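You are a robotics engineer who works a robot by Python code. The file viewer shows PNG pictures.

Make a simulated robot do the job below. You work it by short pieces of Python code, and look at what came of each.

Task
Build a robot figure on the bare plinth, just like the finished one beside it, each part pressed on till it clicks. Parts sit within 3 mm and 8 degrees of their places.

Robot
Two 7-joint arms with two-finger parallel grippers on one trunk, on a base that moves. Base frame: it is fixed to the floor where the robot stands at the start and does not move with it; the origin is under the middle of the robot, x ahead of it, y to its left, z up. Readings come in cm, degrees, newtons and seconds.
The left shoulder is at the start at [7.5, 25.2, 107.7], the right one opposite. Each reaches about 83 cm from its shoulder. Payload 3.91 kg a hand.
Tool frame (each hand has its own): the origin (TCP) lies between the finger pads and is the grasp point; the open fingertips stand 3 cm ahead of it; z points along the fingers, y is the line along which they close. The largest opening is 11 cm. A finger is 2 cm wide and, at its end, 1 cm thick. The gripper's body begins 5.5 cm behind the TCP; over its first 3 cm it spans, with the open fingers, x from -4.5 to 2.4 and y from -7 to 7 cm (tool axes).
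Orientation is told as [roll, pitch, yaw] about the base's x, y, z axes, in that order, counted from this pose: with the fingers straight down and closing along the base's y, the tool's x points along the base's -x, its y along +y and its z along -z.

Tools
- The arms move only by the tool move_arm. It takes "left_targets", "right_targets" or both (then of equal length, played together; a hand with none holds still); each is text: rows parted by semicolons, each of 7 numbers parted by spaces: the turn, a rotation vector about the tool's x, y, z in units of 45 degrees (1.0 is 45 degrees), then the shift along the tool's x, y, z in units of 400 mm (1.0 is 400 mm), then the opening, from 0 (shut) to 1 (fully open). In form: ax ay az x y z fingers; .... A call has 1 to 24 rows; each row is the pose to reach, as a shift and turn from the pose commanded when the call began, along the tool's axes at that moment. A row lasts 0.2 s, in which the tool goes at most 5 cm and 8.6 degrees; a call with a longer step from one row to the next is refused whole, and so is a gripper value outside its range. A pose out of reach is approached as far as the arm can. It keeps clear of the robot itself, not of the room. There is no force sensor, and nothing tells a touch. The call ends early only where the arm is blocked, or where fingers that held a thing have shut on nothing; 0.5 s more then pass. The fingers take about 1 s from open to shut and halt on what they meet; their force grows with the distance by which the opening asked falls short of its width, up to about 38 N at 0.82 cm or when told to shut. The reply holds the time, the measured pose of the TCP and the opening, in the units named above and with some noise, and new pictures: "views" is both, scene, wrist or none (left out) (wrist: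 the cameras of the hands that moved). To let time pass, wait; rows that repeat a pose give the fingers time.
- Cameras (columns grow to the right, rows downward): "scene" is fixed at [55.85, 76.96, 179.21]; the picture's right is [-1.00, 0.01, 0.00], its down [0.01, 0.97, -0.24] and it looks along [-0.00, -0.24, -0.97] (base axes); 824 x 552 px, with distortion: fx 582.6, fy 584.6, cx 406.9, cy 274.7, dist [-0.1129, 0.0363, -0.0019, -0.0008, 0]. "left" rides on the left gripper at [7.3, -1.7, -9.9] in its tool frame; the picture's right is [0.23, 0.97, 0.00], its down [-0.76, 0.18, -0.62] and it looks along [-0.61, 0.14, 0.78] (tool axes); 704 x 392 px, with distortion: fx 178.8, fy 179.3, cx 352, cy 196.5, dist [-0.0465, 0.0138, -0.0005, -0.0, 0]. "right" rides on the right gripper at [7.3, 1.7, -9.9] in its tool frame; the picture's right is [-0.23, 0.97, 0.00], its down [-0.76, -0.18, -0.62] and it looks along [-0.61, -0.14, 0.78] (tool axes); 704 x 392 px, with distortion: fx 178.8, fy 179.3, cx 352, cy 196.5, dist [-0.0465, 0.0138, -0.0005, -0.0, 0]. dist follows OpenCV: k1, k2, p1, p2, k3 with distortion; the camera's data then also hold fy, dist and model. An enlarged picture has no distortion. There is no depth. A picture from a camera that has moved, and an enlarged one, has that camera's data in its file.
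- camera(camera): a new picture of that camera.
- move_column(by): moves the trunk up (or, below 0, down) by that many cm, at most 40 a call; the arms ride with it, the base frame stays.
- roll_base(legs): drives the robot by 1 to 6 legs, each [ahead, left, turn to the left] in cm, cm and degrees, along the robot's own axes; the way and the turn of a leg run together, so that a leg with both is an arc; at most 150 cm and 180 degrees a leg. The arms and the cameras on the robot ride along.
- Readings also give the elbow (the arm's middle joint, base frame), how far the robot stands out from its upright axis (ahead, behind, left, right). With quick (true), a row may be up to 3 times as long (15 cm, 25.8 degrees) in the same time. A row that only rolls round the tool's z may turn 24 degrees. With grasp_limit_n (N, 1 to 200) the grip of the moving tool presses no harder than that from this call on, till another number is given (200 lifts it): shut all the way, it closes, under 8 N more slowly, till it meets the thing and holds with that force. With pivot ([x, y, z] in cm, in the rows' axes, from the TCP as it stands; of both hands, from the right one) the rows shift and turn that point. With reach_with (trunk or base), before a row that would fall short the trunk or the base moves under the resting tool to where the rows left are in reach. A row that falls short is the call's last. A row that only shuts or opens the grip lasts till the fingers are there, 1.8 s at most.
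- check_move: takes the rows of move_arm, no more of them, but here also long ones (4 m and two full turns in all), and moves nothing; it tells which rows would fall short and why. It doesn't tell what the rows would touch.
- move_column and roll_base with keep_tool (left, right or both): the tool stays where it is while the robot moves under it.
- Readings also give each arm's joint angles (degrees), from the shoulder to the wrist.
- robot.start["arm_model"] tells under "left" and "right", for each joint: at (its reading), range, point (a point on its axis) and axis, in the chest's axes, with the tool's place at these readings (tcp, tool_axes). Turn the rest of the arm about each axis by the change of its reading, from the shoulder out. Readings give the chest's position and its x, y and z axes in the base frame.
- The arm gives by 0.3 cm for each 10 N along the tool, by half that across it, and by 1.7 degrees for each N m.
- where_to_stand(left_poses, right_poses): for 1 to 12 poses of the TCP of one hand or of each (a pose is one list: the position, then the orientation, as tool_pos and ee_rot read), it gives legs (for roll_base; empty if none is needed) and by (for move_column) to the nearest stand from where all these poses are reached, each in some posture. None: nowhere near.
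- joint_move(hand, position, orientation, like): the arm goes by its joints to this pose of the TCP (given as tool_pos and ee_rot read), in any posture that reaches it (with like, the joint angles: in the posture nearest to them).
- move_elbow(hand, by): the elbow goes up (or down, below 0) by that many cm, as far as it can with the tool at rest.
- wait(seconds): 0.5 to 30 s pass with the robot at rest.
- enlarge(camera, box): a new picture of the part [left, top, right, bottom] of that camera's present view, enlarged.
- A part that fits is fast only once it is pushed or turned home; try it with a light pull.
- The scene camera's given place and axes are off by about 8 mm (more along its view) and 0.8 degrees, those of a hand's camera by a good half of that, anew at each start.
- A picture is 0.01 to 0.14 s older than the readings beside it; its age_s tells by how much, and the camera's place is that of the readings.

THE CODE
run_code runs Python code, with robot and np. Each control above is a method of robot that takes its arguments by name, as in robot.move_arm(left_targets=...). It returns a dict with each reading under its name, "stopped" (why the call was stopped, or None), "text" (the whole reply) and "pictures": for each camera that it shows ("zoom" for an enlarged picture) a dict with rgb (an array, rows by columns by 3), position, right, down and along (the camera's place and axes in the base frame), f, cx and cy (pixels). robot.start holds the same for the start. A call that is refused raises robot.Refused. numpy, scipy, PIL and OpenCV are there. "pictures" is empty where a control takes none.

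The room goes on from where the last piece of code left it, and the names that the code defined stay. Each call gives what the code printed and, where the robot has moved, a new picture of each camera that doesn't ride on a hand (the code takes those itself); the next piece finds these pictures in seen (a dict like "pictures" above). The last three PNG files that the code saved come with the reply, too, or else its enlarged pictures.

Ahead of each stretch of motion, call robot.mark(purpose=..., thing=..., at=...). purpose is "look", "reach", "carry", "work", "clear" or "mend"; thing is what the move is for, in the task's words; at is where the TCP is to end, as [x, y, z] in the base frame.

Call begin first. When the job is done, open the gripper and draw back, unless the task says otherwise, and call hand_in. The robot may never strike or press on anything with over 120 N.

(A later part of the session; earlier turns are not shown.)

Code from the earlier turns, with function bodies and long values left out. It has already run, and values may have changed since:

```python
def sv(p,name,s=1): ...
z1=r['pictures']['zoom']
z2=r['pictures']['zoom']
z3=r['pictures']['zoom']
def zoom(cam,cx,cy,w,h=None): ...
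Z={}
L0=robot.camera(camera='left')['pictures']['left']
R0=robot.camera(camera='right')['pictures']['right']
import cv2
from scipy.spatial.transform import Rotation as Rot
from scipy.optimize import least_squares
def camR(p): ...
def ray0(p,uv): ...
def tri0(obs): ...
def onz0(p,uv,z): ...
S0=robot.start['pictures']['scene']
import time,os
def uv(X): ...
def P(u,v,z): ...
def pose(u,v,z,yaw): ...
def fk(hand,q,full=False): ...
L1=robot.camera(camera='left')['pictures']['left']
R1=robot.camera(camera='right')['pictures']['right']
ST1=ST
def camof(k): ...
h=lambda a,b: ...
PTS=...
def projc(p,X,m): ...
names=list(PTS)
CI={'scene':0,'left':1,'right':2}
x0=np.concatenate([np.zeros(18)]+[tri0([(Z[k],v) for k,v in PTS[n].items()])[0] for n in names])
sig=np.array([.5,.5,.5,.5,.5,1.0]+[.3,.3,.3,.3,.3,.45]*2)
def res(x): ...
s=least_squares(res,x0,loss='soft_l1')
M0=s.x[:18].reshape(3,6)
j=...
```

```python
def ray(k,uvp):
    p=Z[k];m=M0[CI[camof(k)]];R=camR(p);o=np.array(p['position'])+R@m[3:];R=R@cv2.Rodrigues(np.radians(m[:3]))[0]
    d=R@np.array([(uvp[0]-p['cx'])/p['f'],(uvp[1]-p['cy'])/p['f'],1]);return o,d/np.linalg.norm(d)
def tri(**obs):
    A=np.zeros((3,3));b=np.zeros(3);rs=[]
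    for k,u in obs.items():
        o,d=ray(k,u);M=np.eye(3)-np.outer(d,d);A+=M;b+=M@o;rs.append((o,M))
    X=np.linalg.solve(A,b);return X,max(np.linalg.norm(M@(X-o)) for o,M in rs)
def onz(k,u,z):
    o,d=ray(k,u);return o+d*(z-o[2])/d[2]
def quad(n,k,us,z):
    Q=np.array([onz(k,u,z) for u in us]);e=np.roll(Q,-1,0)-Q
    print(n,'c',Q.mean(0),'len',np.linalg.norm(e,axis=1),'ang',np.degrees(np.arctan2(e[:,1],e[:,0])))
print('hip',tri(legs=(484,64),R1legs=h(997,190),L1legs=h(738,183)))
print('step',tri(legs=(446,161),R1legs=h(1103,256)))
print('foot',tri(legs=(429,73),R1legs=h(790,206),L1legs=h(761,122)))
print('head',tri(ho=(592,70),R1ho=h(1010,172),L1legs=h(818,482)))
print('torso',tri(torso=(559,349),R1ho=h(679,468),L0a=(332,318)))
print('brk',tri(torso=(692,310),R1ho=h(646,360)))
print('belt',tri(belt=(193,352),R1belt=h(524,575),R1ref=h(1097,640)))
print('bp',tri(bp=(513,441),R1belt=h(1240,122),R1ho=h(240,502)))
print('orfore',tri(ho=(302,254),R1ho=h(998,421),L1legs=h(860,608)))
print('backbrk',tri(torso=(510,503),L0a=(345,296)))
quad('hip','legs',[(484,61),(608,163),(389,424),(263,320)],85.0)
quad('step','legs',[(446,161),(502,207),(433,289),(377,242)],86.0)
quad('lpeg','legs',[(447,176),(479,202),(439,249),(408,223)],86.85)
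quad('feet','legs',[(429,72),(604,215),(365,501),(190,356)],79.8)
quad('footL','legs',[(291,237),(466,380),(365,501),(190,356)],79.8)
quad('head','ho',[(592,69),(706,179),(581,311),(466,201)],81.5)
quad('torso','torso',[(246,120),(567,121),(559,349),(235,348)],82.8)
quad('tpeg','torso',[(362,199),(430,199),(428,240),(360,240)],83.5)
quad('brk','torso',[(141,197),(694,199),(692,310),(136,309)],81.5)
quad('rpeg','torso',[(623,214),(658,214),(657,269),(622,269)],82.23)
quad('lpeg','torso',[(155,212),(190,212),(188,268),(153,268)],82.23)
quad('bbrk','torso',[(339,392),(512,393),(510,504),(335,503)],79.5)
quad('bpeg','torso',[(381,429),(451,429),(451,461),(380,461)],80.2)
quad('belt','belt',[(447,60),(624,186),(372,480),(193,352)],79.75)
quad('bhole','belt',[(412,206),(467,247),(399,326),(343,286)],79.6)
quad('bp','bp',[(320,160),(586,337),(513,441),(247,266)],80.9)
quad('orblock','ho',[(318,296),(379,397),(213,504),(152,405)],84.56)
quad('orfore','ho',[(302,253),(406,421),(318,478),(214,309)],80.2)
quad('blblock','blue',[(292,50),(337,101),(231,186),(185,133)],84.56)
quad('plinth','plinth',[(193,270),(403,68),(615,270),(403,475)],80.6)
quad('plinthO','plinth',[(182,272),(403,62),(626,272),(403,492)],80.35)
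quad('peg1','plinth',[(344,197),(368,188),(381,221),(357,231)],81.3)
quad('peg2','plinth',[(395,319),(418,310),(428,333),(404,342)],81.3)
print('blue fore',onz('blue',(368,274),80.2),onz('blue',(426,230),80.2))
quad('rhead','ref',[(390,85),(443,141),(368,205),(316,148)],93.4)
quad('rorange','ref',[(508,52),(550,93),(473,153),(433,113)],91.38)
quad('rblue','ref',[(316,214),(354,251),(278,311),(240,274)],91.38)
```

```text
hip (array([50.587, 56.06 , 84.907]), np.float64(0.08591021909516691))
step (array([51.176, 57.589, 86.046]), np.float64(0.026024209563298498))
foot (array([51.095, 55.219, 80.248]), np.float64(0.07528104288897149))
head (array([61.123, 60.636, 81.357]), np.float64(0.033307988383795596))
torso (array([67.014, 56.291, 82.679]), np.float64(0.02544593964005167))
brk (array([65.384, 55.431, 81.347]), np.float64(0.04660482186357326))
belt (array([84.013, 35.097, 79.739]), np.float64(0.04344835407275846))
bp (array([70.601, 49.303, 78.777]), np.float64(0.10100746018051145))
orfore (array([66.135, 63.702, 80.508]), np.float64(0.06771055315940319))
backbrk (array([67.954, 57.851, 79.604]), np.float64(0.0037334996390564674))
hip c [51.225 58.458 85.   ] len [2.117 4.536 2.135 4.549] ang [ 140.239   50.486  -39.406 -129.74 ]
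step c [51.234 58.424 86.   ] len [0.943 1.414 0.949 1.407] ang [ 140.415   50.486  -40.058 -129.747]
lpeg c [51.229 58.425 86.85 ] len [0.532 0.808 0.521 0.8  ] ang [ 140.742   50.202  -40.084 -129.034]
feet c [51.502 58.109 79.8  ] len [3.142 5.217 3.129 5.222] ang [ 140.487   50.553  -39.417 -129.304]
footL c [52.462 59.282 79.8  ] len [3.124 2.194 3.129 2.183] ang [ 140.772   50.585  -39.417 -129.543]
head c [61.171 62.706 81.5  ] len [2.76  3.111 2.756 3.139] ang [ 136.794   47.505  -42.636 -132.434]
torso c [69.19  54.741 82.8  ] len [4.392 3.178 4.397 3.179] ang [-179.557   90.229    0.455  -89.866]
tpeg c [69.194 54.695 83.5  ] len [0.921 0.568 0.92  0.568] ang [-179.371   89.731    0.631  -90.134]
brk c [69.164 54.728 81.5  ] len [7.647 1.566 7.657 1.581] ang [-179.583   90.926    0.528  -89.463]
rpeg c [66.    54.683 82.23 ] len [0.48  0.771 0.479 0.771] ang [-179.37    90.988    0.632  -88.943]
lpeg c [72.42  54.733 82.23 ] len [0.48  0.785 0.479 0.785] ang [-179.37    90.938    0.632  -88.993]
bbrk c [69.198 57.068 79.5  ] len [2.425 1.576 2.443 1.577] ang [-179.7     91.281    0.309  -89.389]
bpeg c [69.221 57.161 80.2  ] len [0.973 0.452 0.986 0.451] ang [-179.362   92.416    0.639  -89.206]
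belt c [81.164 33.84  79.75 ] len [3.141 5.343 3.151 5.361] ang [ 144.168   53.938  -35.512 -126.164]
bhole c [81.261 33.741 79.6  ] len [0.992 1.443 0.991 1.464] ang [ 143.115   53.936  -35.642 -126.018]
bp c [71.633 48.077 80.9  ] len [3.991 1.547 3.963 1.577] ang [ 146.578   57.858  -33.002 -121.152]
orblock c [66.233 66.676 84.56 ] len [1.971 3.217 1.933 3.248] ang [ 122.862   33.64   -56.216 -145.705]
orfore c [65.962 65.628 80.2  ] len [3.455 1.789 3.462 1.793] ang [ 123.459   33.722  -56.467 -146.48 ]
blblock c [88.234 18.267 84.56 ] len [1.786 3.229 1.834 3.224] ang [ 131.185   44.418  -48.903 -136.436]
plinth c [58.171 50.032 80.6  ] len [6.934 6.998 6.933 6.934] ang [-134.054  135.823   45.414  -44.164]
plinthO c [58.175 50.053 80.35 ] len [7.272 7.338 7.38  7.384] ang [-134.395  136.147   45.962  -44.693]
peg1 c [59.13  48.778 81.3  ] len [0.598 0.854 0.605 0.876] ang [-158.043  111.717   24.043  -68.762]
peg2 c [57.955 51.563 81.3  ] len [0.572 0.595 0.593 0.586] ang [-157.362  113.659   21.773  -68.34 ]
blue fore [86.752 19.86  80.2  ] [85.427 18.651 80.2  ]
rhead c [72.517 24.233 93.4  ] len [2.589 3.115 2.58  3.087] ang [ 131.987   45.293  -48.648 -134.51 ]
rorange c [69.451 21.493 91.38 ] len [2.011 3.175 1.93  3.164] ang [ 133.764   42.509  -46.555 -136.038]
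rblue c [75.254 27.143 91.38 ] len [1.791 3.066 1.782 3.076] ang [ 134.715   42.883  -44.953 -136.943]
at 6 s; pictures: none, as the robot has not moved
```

```python
src=r'''
import numpy as np, cv2
from scipy.ndimage import map_coordinates, gaussian_filter1d
import scipy.sparse as sp
class PD(dict):
    rec=None
    def __getitem__(s,k):
        if s.rec is not None: s.rec.add(k)
        return dict.__getitem__(s,k)
Q=PD();PRI={}
def addp(k,v,s,mean=None): Q[k]=float(v);PRI[k]=(float(v if mean is None else mean),float(s))
def rod(v): return cv2.Rodrigues(np.radians(np.array(v,float)))[0]
def Rz(a):
    c,s=np.cos(np.radians(a)),np.sin(np.radians(a));return np.array([[c,-s,0],[s,c,0],[0,0,1.]])
def HT(R=None,t=(0,0,0)):
    T=np.eye(4)
    if R is not None:T[:3,:3]=R
    T[:3,3]=t;return T
def inv(T): return HT(T[:3,:3].T,-T[:3,:3].T@T[:3,3])
K6=['rx','ry','rz','x','y','z']
def add6(n,v,s):
    for k,a,b in zip(K6,v,s): addp(n+'.'+k,a,b)
def T6(n): return HT(rod([Q[n+'.rx'],Q[n+'.ry'],Q[n+'.rz']]),[Q[n+'.x'],Q[n+'.y'],Q[n+'.z']])
def camT(p):
    M=np.array([p['right'],p['down'],p['along']],float).T
    u,s,vt=np.linalg.svd(M); return HT(u@vt,p['position'])
MOUNT={};SHOTS={};IMGS={};INST={};GEOM={};COR={}
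def Tcam(sh):
    s=SHOTS[sh]
    if s['cam']=='scene': return s['T']@T6('m.scene')
    return Ttool(sh)@MOUNT[s['cam']]@T6('m.'+s['cam'])
def Ttool(sh):
    s=SHOTS[sh]
    if s['cam']=='scene': return Ttool(s['link'])
    return s['T']@inv(MOUNT[s['cam']])@T6('s.'+sh)
def Tinst(i,sh=None): return INST[i][1](sh)
def box(x0,x1,y0,y1,z0,z1,r,col,w=1): return ('b',np.array([min(x0,x1),max(x0,x1),min(y0,y1),max(y0,y1),z0,z1,r]),col,w)
def cbox(x,y,dx,dy,z0,z1,r,col,w=1): return box(x-dx/2,x+dx/2,y-dy/2,y+dy/2,z0,z1,r,col,w)
def cyl(x,y,R0,R1,z0,z1,col,w=(1,1,1)): return ('c',np.array([x,y,R0,R1,z0,z1,0]),col,w)
def gripprims(g):
    o=[box(-4.6,2.55,-7.4,7.4,-14,-5.2,0,'grip'),box(-7.5,5,-5,5,-24,-11.5,0,'grip')]
    for s in (1,-1):
        o+=[box(-1.1,1.1,s*(g/2+.03),s*(g/2+1.3),1.5,3.05,0,'grip'),box(-1.3,1.3,s*(g/2+.03),s*(g/2+1.5),-1,1.5,0,'grip'),box(-1.7,1.7,s*(g/2+.03),s*(g/2+2),-5.5,-.8,0,'grip')]
    return o
def hit(pr,o,D):
    a=pr[1]
    with np.errstate(all='ignore'):
        if pr[0]=='b':
            lo=a[[0,2,4]]+.3*a[6];hi=a[[1,3,5]]-.3*a[6]
            t1=(lo-o)/D;t2=(hi-o)/D;tn=np.minimum(t1,t2).max(1);tf=np.maximum(t1,t2).min(1)
        else:
            R=(a[2]+a[3])/2;q=o[:2]-a[:2];A=(D[:,:2]**2).sum(1);B=D[:,:2]@q;C=q@q-R*R;ds=np.sqrt(B*B-A*C)
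            t1=(a[4]-o[2])/D[:,2];t2=(a[5]-o[2])/D[:,2]
            tn=np.maximum((-B-ds)/A,np.minimum(t1,t2));tf=np.minimum((-B+ds)/A,np.maximum(t1,t2))
        return np.where((tn<tf)&(tn>0),tn,np.inf)
def samples(pr,o,scale):
    a=pr[1];out=[]
    if pr[0]=='b':
        r=a[6]
        for ax in range(3):
            j,k=[(1,2),(0,2),(0,1)][ax];Ln=a[2*ax+1]-a[2*ax]-2*r
            if Ln<=0: continue
            n=int(np.clip(Ln*scale/16,1,7))
            for sj in (0,1):
                for sk in (0,1):
                    gj=2*sj-1;gk=2*sk-1
                    dj=(o[j]-a[2*j+sj])*gj;dk=(o[k]-a[2*k+sk])*gk
                    if dj<=0 and dk<=0: continue
                    sil=not(dj>0 and dk>0);hh=np.hypot(dj,dk)
                    nj,nk=(abs(dk)/hh,abs(dj)/hh) if sil else (.707,.707)
                    wj=(a[2*k+1]-a[2*k])*abs(dj)/hh*scale;wk=(a[2*j+1]-a[2*j])*abs(dk)/hh*scale
                    if not sil and min(wj,wk)<5: continue
                    for i in range(n):
                        t=(i+.5)/n*.9+.05;A=np.zeros((3,7))
                        A[ax,2*ax]=1-t;A[ax,2*ax+1]=t;A[ax,6]=1-2*t
                        A[j,2*j+sj]=1;A[j,6]=gj*(nj-1);A[k,2*k+sk]=1;A[k,6]=gk*(nk-1)
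                        tg=np.zeros(3);tg[ax]=Ln/n*.4;nn=np.zeros(3);nn[j]=gj*nj;nn[k]=gk*nk
                        out.append((A,tg,nn,sil,pr[3]))
    else:
        def mk(ph,s):
            A=np.zeros((3,7));A[0,0]=A[1,1]=1;c,sn=np.cos(ph),np.sin(ph)
            A[0,2]=c*(1-s);A[0,3]=c*s;A[1,2]=sn*(1-s);A[1,3]=sn*s;A[2,4]=1-s;A[2,5]=s;return A
        q=o[:2]-a[:2];d=np.linalg.norm(q);p0=np.arctan2(q[1],q[0]);wb,ws,wt=pr[3]
        if d>a[2]*1.3 and ws:
            el=d/np.hypot(d,o[2]-a[4]);n=int(np.clip((a[5]-a[4])*el*scale/10,1,6))
            for sg in (1,-1):
                ph=p0+sg*np.arccos(a[2]/d)
                for i in range(n): out.append((mk(ph,(i+.5)/n),np.array([0,0,(a[5]-a[4])/n*.4]),np.array([np.cos(ph),np.sin(ph),0]),True,ws))
        for s,w in ((0,wb),(1,wt)):
            if not w: continue
            R=a[2+s];n=int(np.clip(2*np.pi*R*scale/10,8,40))
            for i in range(n):
                ph=p0+2*np.pi*(i+.5)/n;e=np.array([np.cos(ph),np.sin(ph),0]);fr=q@e[:2]>R
                if s==0 and not fr: continue
                if s==1 and fr and w<0: continue
                out.append((mk(ph,s),np.array([-e[1],e[0],0])*min(R*.1,4/scale),e+np.array([0,0,2*s-1]),(s==0) or not fr,abs(w)))
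    return out
def pj(p,C): return np.stack([p['f']*C[...,0]/C[...,2]+p['cx'],p['f']*C[...,1]/C[...,2]+p['cy']],-1)
def predict(k,only=None,mg=4):
    im=IMGS[k];p=im['p'];sh=im['shot'];S=SHOTS[sh];Ci=inv(Tcam(sh));H,W=p['rgb'].shape[:2]
    prs=[];rows=[]
    for i in S['inst']:
        T=Ci@Tinst(i,sh)
        if T[2,3]<1: continue
        c=pj(p,T[:3,3]);rad=10*p['f']/T[2,3]*(np.linalg.norm(T[:3,3])/T[2,3])*1.5
        if c[0]<-rad or c[0]>W+rad or c[1]<-rad or c[1]>H+rad: continue
        o=inv(T)[:3,3]
        for j,pr in enumerate(GEOM[INST[i][0]]()):
            prs.append((T,o,pr))
            if (only is not None and i not in only) or i in im.get('skip',()) or not np.any(pr[3]): continue
            for A,tg,nn,sil,w in samples(pr,o,p['f']/T[2,3]):
                rows.append((i,j,len(prs)-1,A,T[:3,:3]@(A@pr[1])+T[:3,3],T[:3,:3]@tg,T[:3,:3]@nn,sil,w))
    if not rows: return None
    for Tt,g in S.get('grips',[]):
        T=Ci@Tt;o=inv(T)[:3,3]
        for pr in gripprims(g): prs.append((T,o,pr))
    C=np.array([r[4] for r in rows]);uv=pj(p,C);tg=pj(p,C+np.array([r[5] for r in rows]))-uv
    tl=np.linalg.norm(tg,axis=1);n=np.stack([-tg[:,1],tg[:,0]],1)/tl[:,None]
    n*=np.where(((pj(p,C+.01*np.array([r[6] for r in rows]))-uv)*n).sum(1)<0,-1,1)[:,None]
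    own=np.array([r[2] for r in rows]);sil=np.array([r[7] for r in rows]);w=np.array([r[8] for r in rows],float)
    ok=(C[:,2]>1)&(uv[:,0]>10)&(uv[:,0]<W-10)&(uv[:,1]>10)&(uv[:,1]<H-10)&(tl>1.0)
    cols=np.array([pr[2] for _,_,pr in prs]+['bg']);tt=tg*np.minimum(1,7/tl)[:,None]
    for ii,(a,b) in enumerate([(-1.5,0),(-mg,0),(mg,0),(0,1.3),(0,-1.3)]):
        q=uv+a*n+b*tt;D=np.stack([(q[:,0]-p['cx'])/p['f'],(q[:,1]-p['cy'])/p['f'],np.ones(len(q))],1)
        ts=np.array([hit(pr,o,D@T[:3,:3]) for T,o,pr in prs]+[np.full(len(q),1e4)])
        ts[own,np.arange(len(q))]=np.inf
        fi=ts.argmin(0);tm=ts.min(0)
        ok&=tm>C[:,2]-np.where(cols[fi]=='grip',-.5 if ii!=2 else .1,.12 if ii==0 else .3)
        if ii==2: oc=cols[fi]
    w*=np.where(sil,np.where(oc==cols[own],.25,np.where(oc=='grip',.5,1)),np.where(np.isin(cols[own],['grey','dark']),.5,.25))
    for (x0,y0,x1,y1) in im.get('mask',[]): ok&=~((uv[:,0]>x0)&(uv[:,0]<x1)&(uv[:,1]>y0)&(uv[:,1]<y1))
    d=dict(inst=np.array([r[0] for r in rows]),prim=np.array([r[1] for r in rows]),A=np.array([r[3] for r in rows]),uv=uv,n=n,t=tt,w=w,sil=sil)
    return {a:b[ok] for a,b in d.items()} if ok.any() else None
def match(k,rng=6,only=None):
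    im=IMGS[k];d=predict(k,only)
    if d is None: COR.pop(k,None);return
    if 'f' not in im:
        L=cv2.cvtColor(im['p']['rgb'].astype(np.float32)/255,cv2.COLOR_RGB2Lab);L[...,1:]*=1.3;im['f']=L
    s=np.arange(-rng-4,rng+4.01,.5);b=np.linspace(-1,1,7)
    X=d['uv'][:,None,None]+s[None,:,None,None]*d['n'][:,None,None]+b[None,None,:,None]*d['t'][:,None,None]
    pr=np.stack([map_coordinates(im['f'][...,c],[X[...,1],X[...,0]],order=1,mode='nearest').mean(2) for c in range(3)],-1)
    g=np.linalg.norm(gaussian_filter1d(pr,2,axis=1,order=1),axis=2)*2
    pk=np.zeros_like(g,bool);pk[:,1:-1]=(g[:,1:-1]>=g[:,:-2])&(g[:,1:-1]>g[:,2:]);pk&=np.abs(s)<=rng
    sc=g*pk*np.exp(-.5*(s/(rng*.7))**2);j=np.clip(sc.argmax(1),1,len(s)-2);i=np.arange(len(j))
    a,bb,c=g[i,j-1],g[i,j],g[i,j+1];off=s[j]+.5*np.clip(.5*(a-c)/(a-2*bb+c-1e-9),-1,1)
    ok=(sc.max(1)>0)&(bb>1.0)
    d['m']=d['uv']+off[:,None]*d['n'];d['w']=d['w']*np.clip(bb/4,.4,1)*im.get('w',1);d['off']=off
    if ok.any(): COR[k]={a:b[ok] for a,b in d.items()}
    else: COR.pop(k,None)
EXTRA=[]
def dep(f,*a):
    Q.rec=set();v=f(*a);r=Q.rec;Q.rec=None;return v,r
def diff(f,idx,*a):
    v,ds=dep(f,*a);o={}
    for n in ds:
        if n in idx:
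            x=Q[n];Q[n]=x+1e-4;o[idx[n]]=(f(*a)-v)/1e-4;Q[n]=x
    return v,o
COV={}
def solve(keys,free=None,it=3,c=1.0,sg=.9):
    keys=[k for k in keys if k in COR]
    names=[n for n in Q if PRI[n][1]>0 and (free is None or n.startswith(tuple(free)))];idx={n:i for i,n in enumerate(names)}
    mu=np.array([PRI[n][0] for n in names]);ps=np.array([PRI[n][1] for n in names])
    for _ in range(it):
        x=np.array([Q[n] for n in names]);Hs=np.diag(1/ps**2);gr=(x-mu)/ps**2
        G={};CC={};TI={};allr=[]
        for k in keys:
            d=COR[k];p=IMGS[k]['p'];sh=IMGS[k]['shot'];d['r']=np.zeros(len(d['w']))
            if sh not in CC: CC[sh]=diff(lambda:inv(Tcam(sh)),idx)
            Ci,dC=CC[sh];bn='bias.'+SHOTS[sh]['cam']
            for i in np.unique(d['inst']):
                m=d['inst']==i;part=INST[i][0];ik=(i,sh if INST[i][2] else None)
                if part not in G: G[part]=diff(lambda:np.array([q[1] for q in GEOM[part]()]),idx)
                if ik not in TI: TI[ik]=diff(Tinst,idx,i,sh)
                Ti,dT=TI[ik];ga,dg=G[part];A=d['A'][m];pi=d['prim'][m];n=d['n'][m]
                Xl=np.c_[np.einsum('nij,nj->ni',A,ga[pi]),np.ones(m.sum())];T=Ci@Ti;C=Xl@T[:3].T
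                r=((pj(p,C)-d['m'][m])*n).sum(1)+Q[bn]*d['sil'][m];d['r'][m]=r
                g=p['f']/C[:,2:3]*np.c_[n,-(n*C[:,:2]).sum(1)/C[:,2]]
                J={}
                if bn in idx: J[idx[bn]]=d['sil'][m]*1.
                for j in set(dC)|set(dT):
                    D=(dC[j]@Ti if j in dC else 0)+(Ci@dT[j] if j in dT else 0);J[j]=((Xl@D[:3].T)*g).sum(1)
                if dg:
                    gA=np.einsum('ni,nij->nj',g@T[:3,:3],A)
                    for j in dg: J[j]=J.get(j,0)+(gA*dg[j][pi]).sum(1)
                allr.append(r)
                if not J: continue
                js=list(J);Jm=np.array([J[j] for j in js]);w=(d['w'][m]/sg)**2/(1+(r/c)**2)
                Hs[np.ix_(js,js)]+=(Jm*w)@Jm.T;gr[js]+=Jm@(w*r)
        for f in EXTRA:
            r,J=diff(f,idx)
            if J:
                js=list(J);Jm=np.array([J[j] for j in js]);Hs[np.ix_(js,js)]+=Jm@Jm.T;gr[js]+=Jm@r
        dx=-np.linalg.solve(Hs,gr)
        for n,v in zip(names,x+dx): Q[n]=float(v)
    COV['idx']=idx;COV['C']=np.linalg.inv(Hs);r=np.concatenate(allr)
    return len(r),round(float(np.median(np.abs(r))),3)
def sd(n): return np.sqrt(COV['C'][COV['idx'][n],COV['idx'][n]]) if n in COV['idx'] else 0
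def sdf(f):
    v,J=diff(f,COV['idx']);js=list(J);Jm=np.array([J[j] for j in js]);return v,np.sqrt(np.diag(Jm.T@COV['C'][np.ix_(js,js)]@Jm))
def show(*pre):
    for q in pre: print(' '.join('%s=%.3f(%.3f)'%(n,Q[n],sd(n)) for n in Q if n.startswith(q)))
def overlay(k,s=2,only=None):
    im=cv2.resize(IMGS[k]['p']['rgb'],None,fx=s,fy=s,interpolation=cv2.INTER_CUBIC);d=predict(k,only)
    f=lambda q:tuple(int(round(((v+.5)*s-.5)*16)) for v in q)
    if d is not None:
        for u,t,sl in zip(d['uv'],d['t'],d['sil']): cv2.line(im,f(u-t*.8),f(u+t*.8),(255,0,255) if sl else (0,255,255),1,cv2.LINE_AA,4)
    return im
'''
open('fit.py','w').write(src);exec(src)
geo=r'''
def g_plinth():
    q=lambda k:Q['d.pl.'+k];h=q('h')
    return [cyl(0,0,q('R'),q('R'),0,q('h1'),'dark',(.7,1,1)),cyl(0,0,q('R2'),q('R2'),q('h1'),h,'dark2',(0,0,.5)),
      cbox(q('px'),q('py'),q('pd'),q('pL'),h-.05,h+q('ph'),.04,'grey'),cbox(q('px'),-q('py'),q('pd'),q('pR'),h-.05,h+q('ph'),.04,'grey'),
      cbox(q('bx'),q('by'),q('bw'),q('bw'),h-.05,h+q('bh'),.03,'black')]
def g_legs():
    q=lambda k:Q['d.lg.'+k];h=q('h');r=q('r');o=[]
    for s in (1,-1):
        o+=[cbox(q('fx'),s*q('fy'),q('fd'),q('fw'),0,q('fh'),r,'teal'),cbox(0,s*q('ly'),q('ld'),q('lw'),q('fh')-.2,q('h0')+.2,.2,'teal',.6),cbox(q('ld')/2+.08,s*q('ly'),.3,1.1,2.8,3.9,.05,'yellow',0)]
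    return o+[cbox(0,0,q('hd'),q('hw'),q('h0'),h,q('r2'),'teal'),cbox(0,0,q('sd'),q('sw'),h-.07,h+q('sh'),.06,'grey'),cbox(0,0,q('pd'),q('pw'),h+q('sh')-.05,h+q('ph'),.04,'grey')]
def g_belt():
    q=lambda k:Q['d.be.'+k];h=q('h')
    return [cbox(q('x'),0,q('d'),q('w'),0,h,q('r'),'red'),box(q('x')+q('d')/2-.03,q('x')+q('d')/2+q('kd'),-q('kw')/2,q('kw')/2,q('kz'),h-q('kz'),.03,'yellow',.5)]
def g_torso():
    q=lambda k:Q['d.to.'+k];h=q('h');d=q('d');w=q('w')
    o=[cbox(0,0,d,w,0,h,q('r'),'white'),cbox(0,0,q('pd'),q('pw'),h-.05,h+q('ph'),.04,'grey')]
    for s in (1,-1):
        o+=[box(-q('sd')/2,q('sd')/2,s*(w/2-.06),s*q('sy'),q('sz0'),q('sz'),.05,'grey'),cbox(0,s*q('ay'),q('ad'),q('aw'),q('sz')-.05,q('sz')+q('ah'),.04,'grey')]
    return o+[box(-q('bx'),-d/2+.06,-q('bw')/2,q('bw')/2,q('bz0'),q('bz'),.05,'grey'),cbox(-q('cx'),0,q('cd'),q('cw'),q('bz')-.05,q('bz')+q('ch'),.04,'grey'),cbox(d/2+.05,0,.2,1.8,1.2,3,0,'black',0)]
def g_head():
    q=lambda k:Q['d.he.'+k];h=q('h')
    return [cbox(0,0,q('d'),q('w'),0,h,q('r'),'teal'),cbox(0,0,q('pw'),q('pw'),h-.05,h+q('ph'),.03,'grey'),cbox(q('d')/2+.05,0,.2,2.2,1.0,1.9,0,'black',0)]
def g_arm(s,col):
    q=lambda k:Q['d.ar.'+k];h=q('h')
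    o=[box(-q('d')/2,q('d')/2,-s*q('yi'),s*q('yo'),q('z0'),h,q('r'),col),box(q('fx0'),q('fx1'),s*(q('fy')-q('fw')/2),s*(q('fy')+q('fw')/2),0,q('fh'),q('r2'),col),cbox(0,s*q('uy'),q('ud'),q('uw'),q('fh')-.15,q('z0')+.15,.12,'grey2',.7)]
    if s<0: o+=[cbox(q('fx1')+.55,s*q('fy')+t*.65,1.3,.36,.2,1.2,.03,'black',0) for t in (1,-1)]
    else: o+=[cbox(q('fx1')+.6,s*q('fy'),1.3,1.4,0.05,1.45,.3,'yellow',0)]
    return o
def g_bp():
    q=lambda k:Q['d.bp.'+k];o=[cbox(0,0,q('d'),q('w'),0,q('h'),q('r'),'green')]
    for s in (1,-1): o+=[cyl(q('x'),s*q('y'),q('R'),q('R'),q('h'),q('h1'),'green',(0,1,0)),cyl(q('x'),s*q('y'),q('R'),q('R2'),q('h1'),q('h2'),'green',(0,0,1))]
    return o
def g_barrel():
    q=lambda k:Q['d.ba.'+k];return [cyl(0,0,q('R'),q('R'),q('z0'),q('h'),'yellow',(.8,1,-1))]
def g_ant():
    q=lambda k:Q['d.an.'+k];return [cyl(0,0,q('R'),q('R'),0,q('h1'),'red',(1,1,0)),cyl(0,0,q('R'),q('R2'),q('h1'),q('h'),'red',(0,0,0))]
GEOM.update(plinth=g_plinth,legs=g_legs,belt=g_belt,torso=g_torso,head=g_head,orange=lambda:g_arm(-1,'orange'),blue=lambda:g_arm(1,'blue'),bp=g_bp,barrel=g_barrel,ant=g_ant)
PARENT=dict(legs='plinth',barrel='plinth',belt='legs',torso='legs',head='torso',orange='torso',blue='torso',bp='torso',ant='head')
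def seat(p):
    q=lambda k:Q['d.'+k]
    if p=='legs': t=[q('pl.px'),0,q('pl.h')]
    if p=='barrel': t=[q('pl.bx'),q('pl.by'),q('pl.h')]
    if p=='belt': t=[0,0,q('lg.h')]
    if p=='torso': t=[0,0,q('lg.h')+q('to.z')]
    if p=='head': t=[0,0,q('to.h')]
    if p in('orange','blue'): t=[0,q('to.ay')*(1 if p=='blue' else -1),q('to.sz')-q('ar.z0')]
    if p=='bp': t=[-q('to.cx'),0,q('to.bz')]
    if p=='ant': t=[0,0,q('he.h')]
    return HT(None,t)
'''
open('geo.py','w').write(geo);exec(geo)
D=dict(pl=dict(R=5.2,R2=4.92,h=1.65,h1=1.35,px=-.35,py=1.51,pd=.59,pL=.86,pR=.59,ph=.75,bx=2.83,by=-3.28,bw=.38,bh=.58),
lg=dict(h=6.1,r=.12,r2=.18,fx=.3,fy=1.51,fd=3.13,fw=2.19,fh=1.35,ly=1.4,ld=1.7,lw=1.6,h0=5.0,hd=2.13,hw=4.54,sd=.95,sw=1.41,sh=1.05,pd=.53,pw=.8,ph=1.85),
be=dict(x=0,d=3.15,w=5.35,h=.9,r=.08,kd=.25,kw=1.2,kz=.1),
to=dict(z=1.05,h=3.8,d=3.18,w=4.4,r=.08,pd=.57,pw=.92,ph=.8,sd=1.57,sy=3.83,sz0=1.9,sz=2.5,ay=3.21,ad=.78,aw=.48,ah=.8,bx=3.2,bw=2.43,bz0=.1,bz=.7,cx=2.45,cd=.45,cw=.98,ch=.8),
he=dict(h=2.5,d=2.76,w=3.12,r=.08,pw=.38,ph=.6),
ar=dict(h=5.68,d=1.95,yi=.9,yo=2.33,z0=4.1,r=.08,fx0=-1.0,fx1=2.45,fy=1.7,fw=1.79,fh=1.55,r2=.13,uy=1.7,ud=1.25,uw=1.25),
bp=dict(d=1.56,w=3.98,h=2.1,r=.08,x=0,y=1.26,R=.68,R2=.27,h1=4.5,h2=4.98),ba=dict(R=.88,h=2.26,z0=0.03),an=dict(R=.7,R2=.28,h1=1.3,h=1.75))
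for a in D:
    for k,v in D[a].items(): addp('d.%s.%s'%(a,k),v,.03 if k in('r','r2') else .2)
addp('d.be.x',0,0);addp('d.ba.z0',.03,.03)
addp('matz',78.9,1)
for c_ in CI:
    add6('m.'+c_,np.zeros(6),sig[6*CI[c_]:6*CI[c_]+6]);addp('bias.'+c_,0,.3)
    for k,v in zip(K6,M0[CI[c_]]): Q['m.%s.%s'%(c_,k)]=float(v)
R0T=np.diag([-1.,1,-1])
def toolT(r,hand): return HT(Rot.from_euler('xyz',r[hand+'_ee_rot'],degrees=True).as_matrix()@R0T,r[hand+'_tool_pos'])
for hand,a,b in [('left',L0,L1),('right',R0,R1)]:
    A=inv(toolT(robot.start,hand))@camT(a);B=inv(toolT(ST1,hand))@camT(b);print(A,B)
    MOUNT[hand]=HT(Rot.from_matrix([A[:3,:3],B[:3,:3]]).mean().as_matrix(),(A[:3,3]+B[:3,3])/2)
```

```text
[[ 0.227 -0.761 -0.608  7.28 ]
 [ 0.974  0.177  0.143 -1.66 ]
 [-0.001 -0.624  0.781 -9.86 ]
 [ 0.     0.     0.     1.   ]] [[ 0.227 -0.762 -0.607  7.189]
 [ 0.974  0.177  0.143 -1.676]
 [-0.001 -0.623  0.782 -9.96 ]
 [ 0.     0.     0.     1.   ]]
[[-0.228 -0.762 -0.606  7.36 ]
 [ 0.974 -0.177 -0.144  1.657]
 [ 0.003 -0.623  0.783 -9.817]
 [ 0.     0.     0.     1.   ]] [[-0.228 -0.762 -0.607  7.546]
 [ 0.974 -0.178 -0.142  1.615]
 [ 0.    -0.623  0.782 -9.93 ]
 [ 0.     0.     0.     1.   ]]
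at 6 s; pictures: none, as the robot has not moved
```

```python
for p in [L1,Z['L1ref'],Z['L1legs'],R1,Z['R1ref'],Z['R1ho']]: print(p['position'],p['right'],p['along'],p['age_s'])
for i in range(3):
    time.sleep(.5);r=robot.camera(camera='right');p=r['pictures']['right'];print(r.keys(),p['position'],p['right'],p['age_s'])
r=robot.check_move(right_targets='0 0 0 0 0 0.1 1');print(r)
```

```text
[ 30.35  62.9  121.27] [-0.541  0.841  0.001] [ 0.524  0.338 -0.782] 0.044
[ 30.35  62.9  121.27] [-0.541  0.841  0.001] [ 0.524  0.338 -0.782] 0.044
[ 30.35  62.9  121.27] [-0.541  0.841  0.001] [ 0.524  0.338 -0.782] 0.044
[ 51.68  33.3  119.94] [-0.112  0.994 -0.   ] [ 0.619  0.07  -0.782] 0.041
[ 51.68  33.3  119.94] [-0.112  0.994 -0.   ] [ 0.619  0.07  -0.782] 0.041
[ 51.68  33.3  119.94] [-0.112  0.994 -0.   ] [ 0.619  0.07  -0.782] 0.041
dict_keys(['stopped', 'text', 'taken', 'pictures']) [ 51.68  33.3  119.94] [-0.112  0.994 -0.   ] 0.041
dict_keys(['stopped', 'text', 'taken', 'pictures']) [ 51.68  33.3  119.94] [-0.112  0.994 -0.   ] 0.041
dict_keys(['stopped', 'text', 'taken', 'pictures']) [ 51.68  33.3  119.94] [-0.112  0.994 -0.   ] 0.041
{'stopped': None, 'text': 'every row is in reach', 'every row is in reach': '', 'pictures': {}}
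at 6 s; pictures: scene
```

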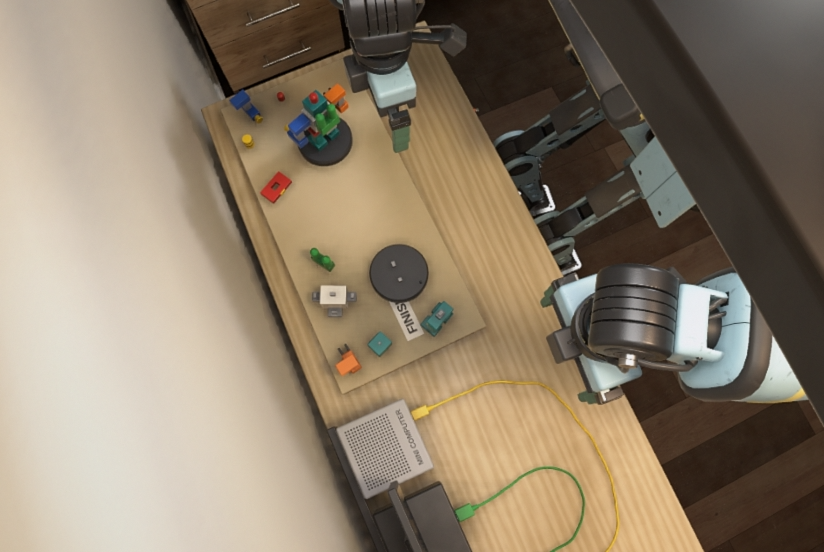

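```python
for hand,s_ in [('left',1),('right',-1)]:
    MOUNT[hand]=camT(dict(right=[s_*.2276,.9738,0],down=[-.7617,s_*.178,-.623],along=[-.6068,s_*.1422,.782],position=[7.33,-s_*1.66,-9.89]))
def meanT(Ts): return HT(Rot.from_matrix([T[:3,:3] for T in Ts]).mean().as_matrix(),np.mean([T[:3,3] for T in Ts],0))
def loose(n,part,x,y,yaw,sy=5):
    addp('p.%s.x'%n,x,1);addp('p.%s.y'%n,y,1);addp('p.%s.a'%n,yaw,sy)
    INST[n]=(part,lambda sh,n=n:HT(Rz(Q['p.%s.a'%n]),[Q['p.%s.x'%n],Q['p.%s.y'%n],Q['matz']]),False)
def seated(n,part,par,s):
    add6('p.'+n,np.zeros(6),s)
    INST[n]=(part,lambda sh,n=n,par=par,part=part:Tinst(par)@seat(part)@T6('p.'+n),False)
def cs(a): return np.array([np.cos(np.radians(a)),np.sin(np.radians(a))])
loose('plinth','plinth',58.18,50.04,202.9)
loose('legs','legs',51.23,58.43,-39.5)
loose('belt','belt',81.17,33.83,144)
loose('torso','torso',69.19,54.73,-89.5)
loose('head','head',61.18,62.69,-42.7)
o=np.array([66.23,66.68])+.715*cs(33.6);loose('orange','orange',*o,-56.4)
o=np.array([88.23,18.27])+.715*cs(43);loose('blue','blue',*o,133)
loose('bp','bp',71.66,48.05,237)
loose('barrel','barrel',87.0,24.79,0,0)
loose('ant','ant',81.6,14.95,0,0)
o=np.array([72.41,24.15])+.35*cs(-45.5);loose('Rplinth','plinth',*o,-45.5)
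PARTS=['barrel','legs','belt','torso','blue','orange','bp','head','ant']
for p_ in PARTS: seated('R'+p_,p_,'R'+PARENT[p_],np.zeros(6))
WORLD=list(INST)
def addshot(sh,cam,p,st,inst=None):
    grips=[(toolT(st,hh),st[hh+'_finger_gap']) for hh in ('left','right')]
    if cam=='scene': SHOTS[sh]=dict(cam=cam,T=camT(S0),inst=list(inst or WORLD),grips=grips)
    else:
        T=meanT([camT(p)@inv(MOUNT[cam]),toolT(st,cam)])
        SHOTS[sh]=dict(cam=cam,T=T@MOUNT[cam],inst=list(inst or WORLD),grips=grips,st={k:v for k,v in st.items() if k!='pictures'});add6('s.'+sh,np.zeros(6),[.06]*3+[.045]*3)
addshot('S0','scene',S0,robot.start);addshot('L0','left',L0,robot.start);addshot('R0','right',R0,robot.start)
addshot('L1','left',L1,ST1);addshot('R1','right',R1,ST1)
for k in ['L0a','R0a','R0b','L0ref','R0ref','R1ref','R1legs','L1ref','R1ho','R1belt','L1legs']: IMGS[k]=dict(p=Z[k],shot=k[:2])
def shrink(p,fmax):
    if p['f']<=fmax: return p
    s=fmax/p['f'];H,W=p['rgb'].shape[:2];q=dict(p)
    im=cv2.GaussianBlur(p['rgb'],(0,0),.3/s)
    q['rgb']=cv2.warpAffine(im,np.array([[s,0,0],[0,s,0]]),(int(W*s),int(H*s)),flags=cv2.INTER_LINEAR)
    for k in('f','cx','cy'): q[k]=p[k]*s
    return q
for k in ['plinth','legs','torso','ho','bp','blue','belt','ref']: IMGS['S0'+k]=dict(p=shrink(Z[k],4000),shot='S0')
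t0=time.time()
ALL=list(IMGS)
for rng,c_ in [(8,3),(6,2),(4,1.5),(3,1)]:
    for k in ALL: match(k,rng)
    print(solve(ALL,it=2,c=c_),time.time()-t0)
show('m.','d.pl','d.lg','d.be','d.to','d.he','d.ar','d.bp','d.ba','d.an','bias','matz')
for k in ['R1ref','R1legs','S0ref']: sv(overlay(k),'o_%s.png'%k)
```

```text
(2963, 0.99) 1.1857712268829346
(3037, 0.684) 2.1688549518585205
(3025, 0.459) 3.133098840713501
(2942, 0.374) 4.083899021148682
m.scene.rx=0.712(0.043) m.scene.ry=-0.609(0.044) m.scene.rz=-0.881(0.111) m.scene.x=-0.072(0.188) m.scene.y=-0.640(0.180) m.scene.z=0.836(0.270) m.left.rx=0.055(0.062) m.left.ry=-0.263(0.087) m.left.rz=0.146(0.099) m.left.x=0.050(0.132) m.left.y=0.131(0.175) m.left.z=-0.260(0.230) m.right.rx=0.103(0.058) m.right.ry=-0.084(0.085) m.right.rz=-0.166(0.096) m.right.x=0.222(0.157) m.right.y=-0.111(0.186) m.right.z=0.239(0.244)
d.pl.R=5.194(0.013) d.pl.R2=4.953(0.018) d.pl.h=1.599(0.013) d.pl.h1=1.206(0.024) d.pl.px=-0.397(0.008) d.pl.py=1.503(0.009) d.pl.pd=0.576(0.018) d.pl.pL=0.898(0.023) d.pl.pR=0.600(0.023) d.pl.ph=0.816(0.022) d.pl.bx=2.795(0.017) d.pl.by=-3.209(0.014) d.pl.bw=0.383(0.015) d.pl.bh=0.459(0.060)
d.lg.h=6.053(0.021) d.lg.r=0.104(0.020) d.lg.r2=0.184(0.026) d.lg.fx=0.413(0.007) d.lg.fy=1.504(0.006) d.lg.fd=3.170(0.014) d.lg.fw=2.223(0.016) d.lg.fh=1.310(0.030) d.lg.ly=1.491(0.017) d.lg.ld=1.636(0.061) d.lg.lw=1.636(0.042) d.lg.h0=5.025(0.033) d.lg.hd=2.170(0.022) d.lg.hw=4.586(0.024) d.lg.sd=1.003(0.014) d.lg.sw=1.405(0.022) d.lg.sh=1.029(0.040) d.lg.pd=0.592(0.026) d.lg.pw=0.789(0.036) d.lg.ph=1.871(0.025)
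d.be.x=0.000(0.000) d.be.d=3.188(0.026) d.be.w=5.397(0.019) d.be.h=0.969(0.032) d.be.r=0.091(0.026) d.be.kd=0.173(0.040) d.be.kw=1.183(0.048) d.be.kz=0.134(0.060)
d.to.z=1.106(0.029) d.to.h=3.795(0.020) d.to.d=3.182(0.021) d.to.w=4.405(0.017) d.to.r=0.093(0.024) d.to.pd=0.600(0.023) d.to.pw=0.913(0.026) d.to.ph=0.804(0.034) d.to.sd=1.584(0.017) d.to.sy=3.841(0.015) d.to.sz0=2.417(0.031) d.to.sz=2.515(0.026) d.to.ay=3.213(0.020) d.to.ad=0.790(0.037) d.to.aw=0.504(0.036) d.to.ah=0.781(0.032) d.to.bx=3.346(0.020) d.to.bw=2.383(0.019) d.to.bz0=0.897(0.043) d.to.bz=0.819(0.029) d.to.cx=2.506(0.013) d.to.cd=0.474(0.063) d.to.cw=0.993(0.115) d.to.ch=0.751(0.142)
d.he.h=2.418(0.015) d.he.d=2.793(0.014) d.he.w=3.175(0.014) d.he.r=0.106(0.019) d.he.pw=0.379(0.013) d.he.ph=0.697(0.029)
d.ar.h=5.598(0.021) d.ar.d=1.998(0.015) d.ar.yi=0.809(0.020) d.ar.yo=2.493(0.020) d.ar.z0=4.207(0.019) d.ar.r=0.092(0.023) d.ar.fx0=-1.093(0.011) d.ar.fx1=2.396(0.014) d.ar.fy=1.646(0.019) d.ar.fw=1.872(0.013) d.ar.fh=1.648(0.024) d.ar.r2=0.152(0.021) d.ar.uy=1.491(0.020) d.ar.ud=1.269(0.029) d.ar.uw=1.421(0.018)
d.bp.d=1.600(0.019) d.bp.w=3.996(0.019) d.bp.h=1.958(0.031) d.bp.r=0.080(0.025) d.bp.x=-0.009(0.011) d.bp.y=1.250(0.006) d.bp.R=0.749(0.005) d.bp.R2=0.303(0.032) d.bp.h1=4.501(0.200) d.bp.h2=5.019(0.034)
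d.ba.R=0.891(0.007) d.ba.h=2.387(0.023) d.ba.z0=0.014(0.021)
d.an.R=0.691(0.007) d.an.R2=0.280(0.200) d.an.h1=1.300(0.200) d.an.h=1.750(0.200)
bias.scene=-0.253(0.129) bias.left=-0.300(0.089) bias.right=-0.266(0.094)
matz=78.873(0.281)
at 6 s; pictures: o_R1ref.png, o_R1legs.png, o_S0ref.png
```

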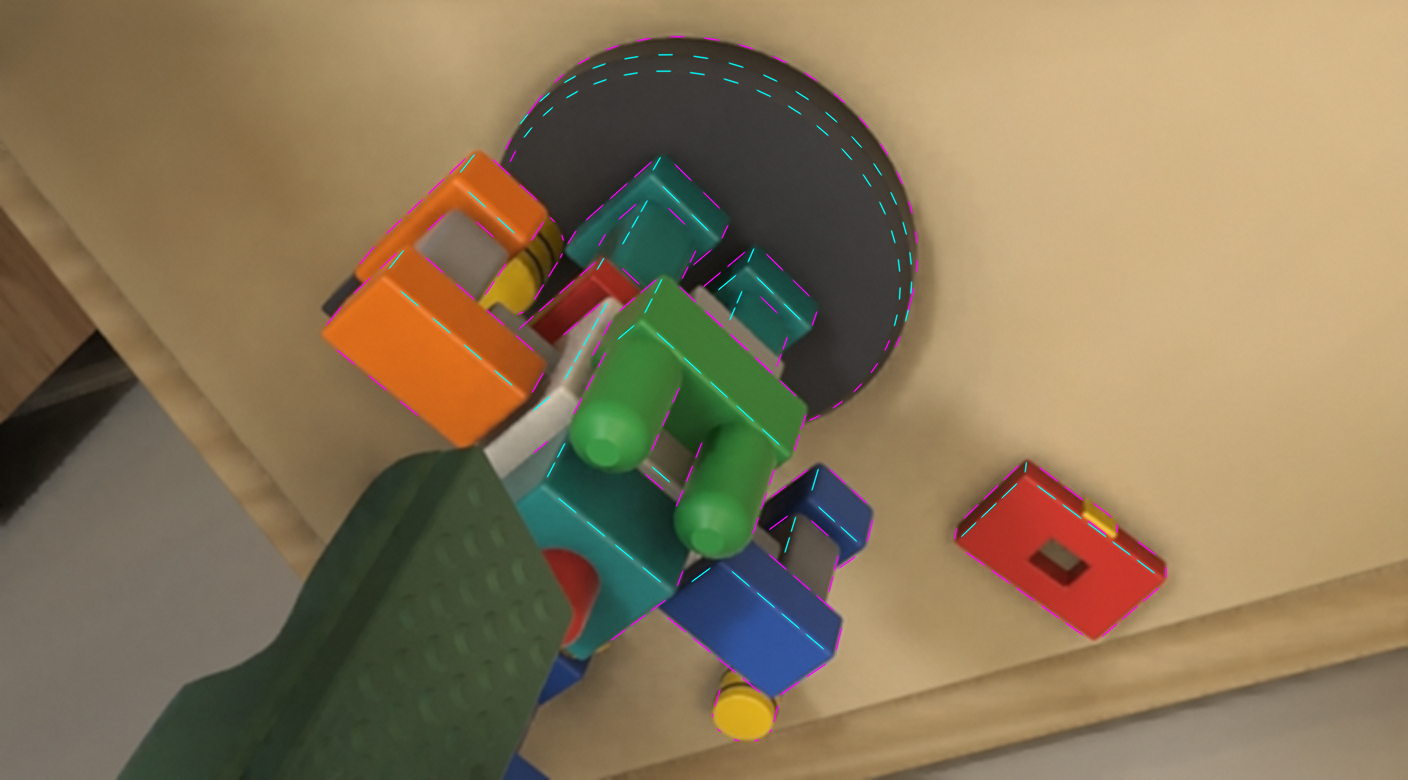

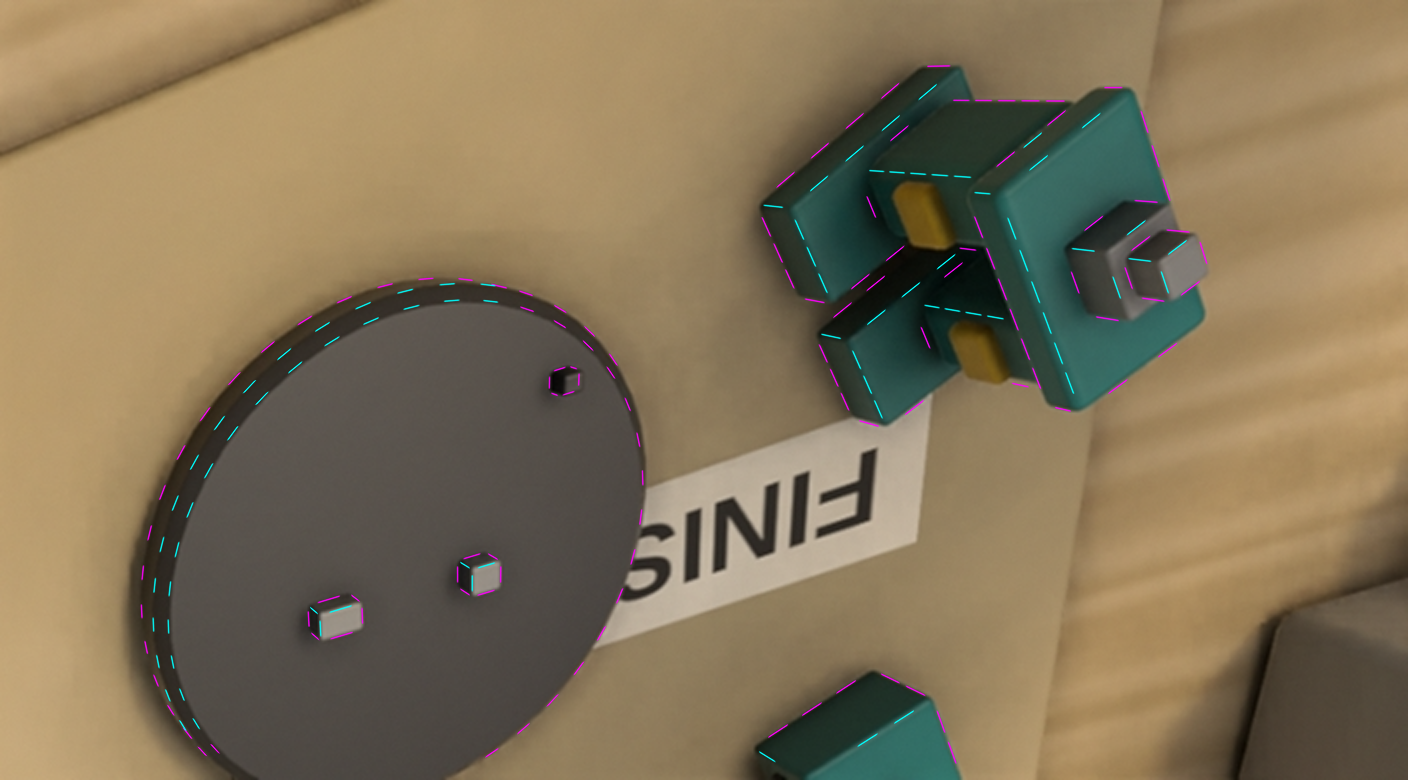

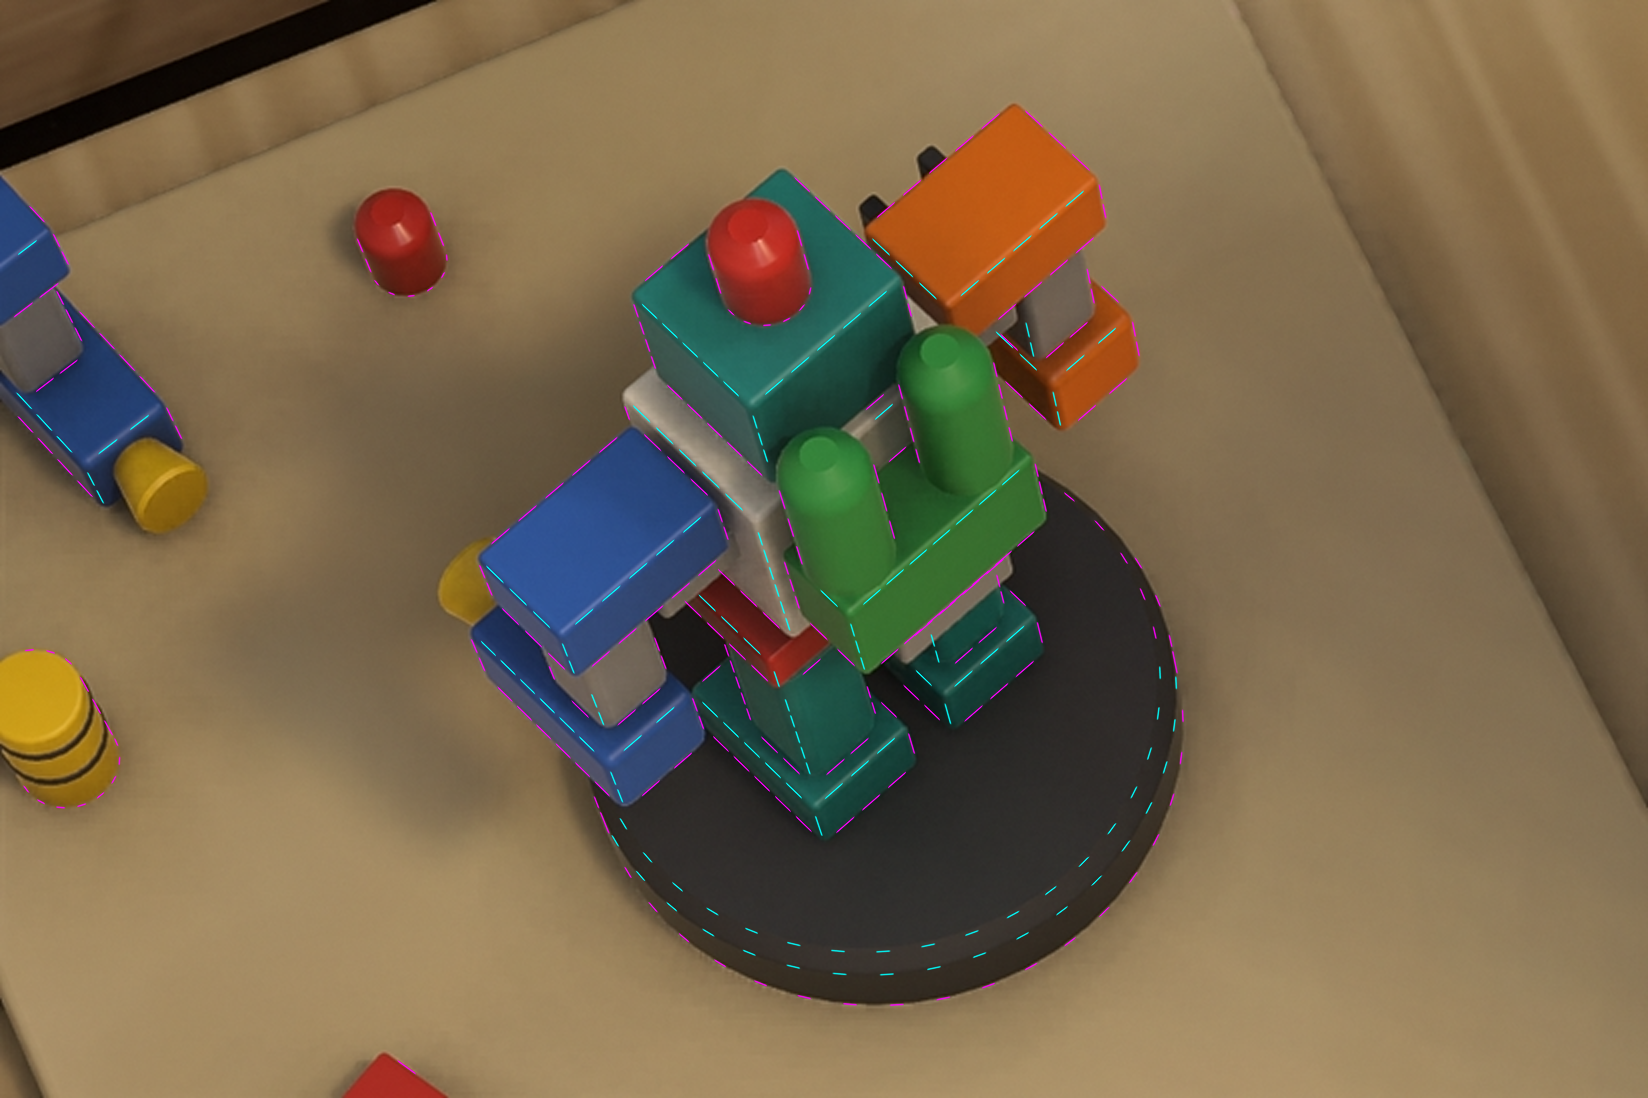

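```python
F={}
F['Ra']=zoom('right',272,200,110,62);F['Rb']=zoom('right',432,172,110,62);F['La']=zoom('left',265,168,110,62);F['Lb']=zoom('left',422,198,110,62)
sv(np.vstack([F['Ra']['rgb'],F['Rb']['rgb']]),'fr.png',2);sv(np.vstack([F['La']['rgb'],F['Lb']['rgb']]),'fl.png',2)
print([F[k]['f'] for k in F])
```

```text
[1101.0, 1101.0, 1097.1, 1105.0]
at 6 s; pictures: fr.png, fl.png
```

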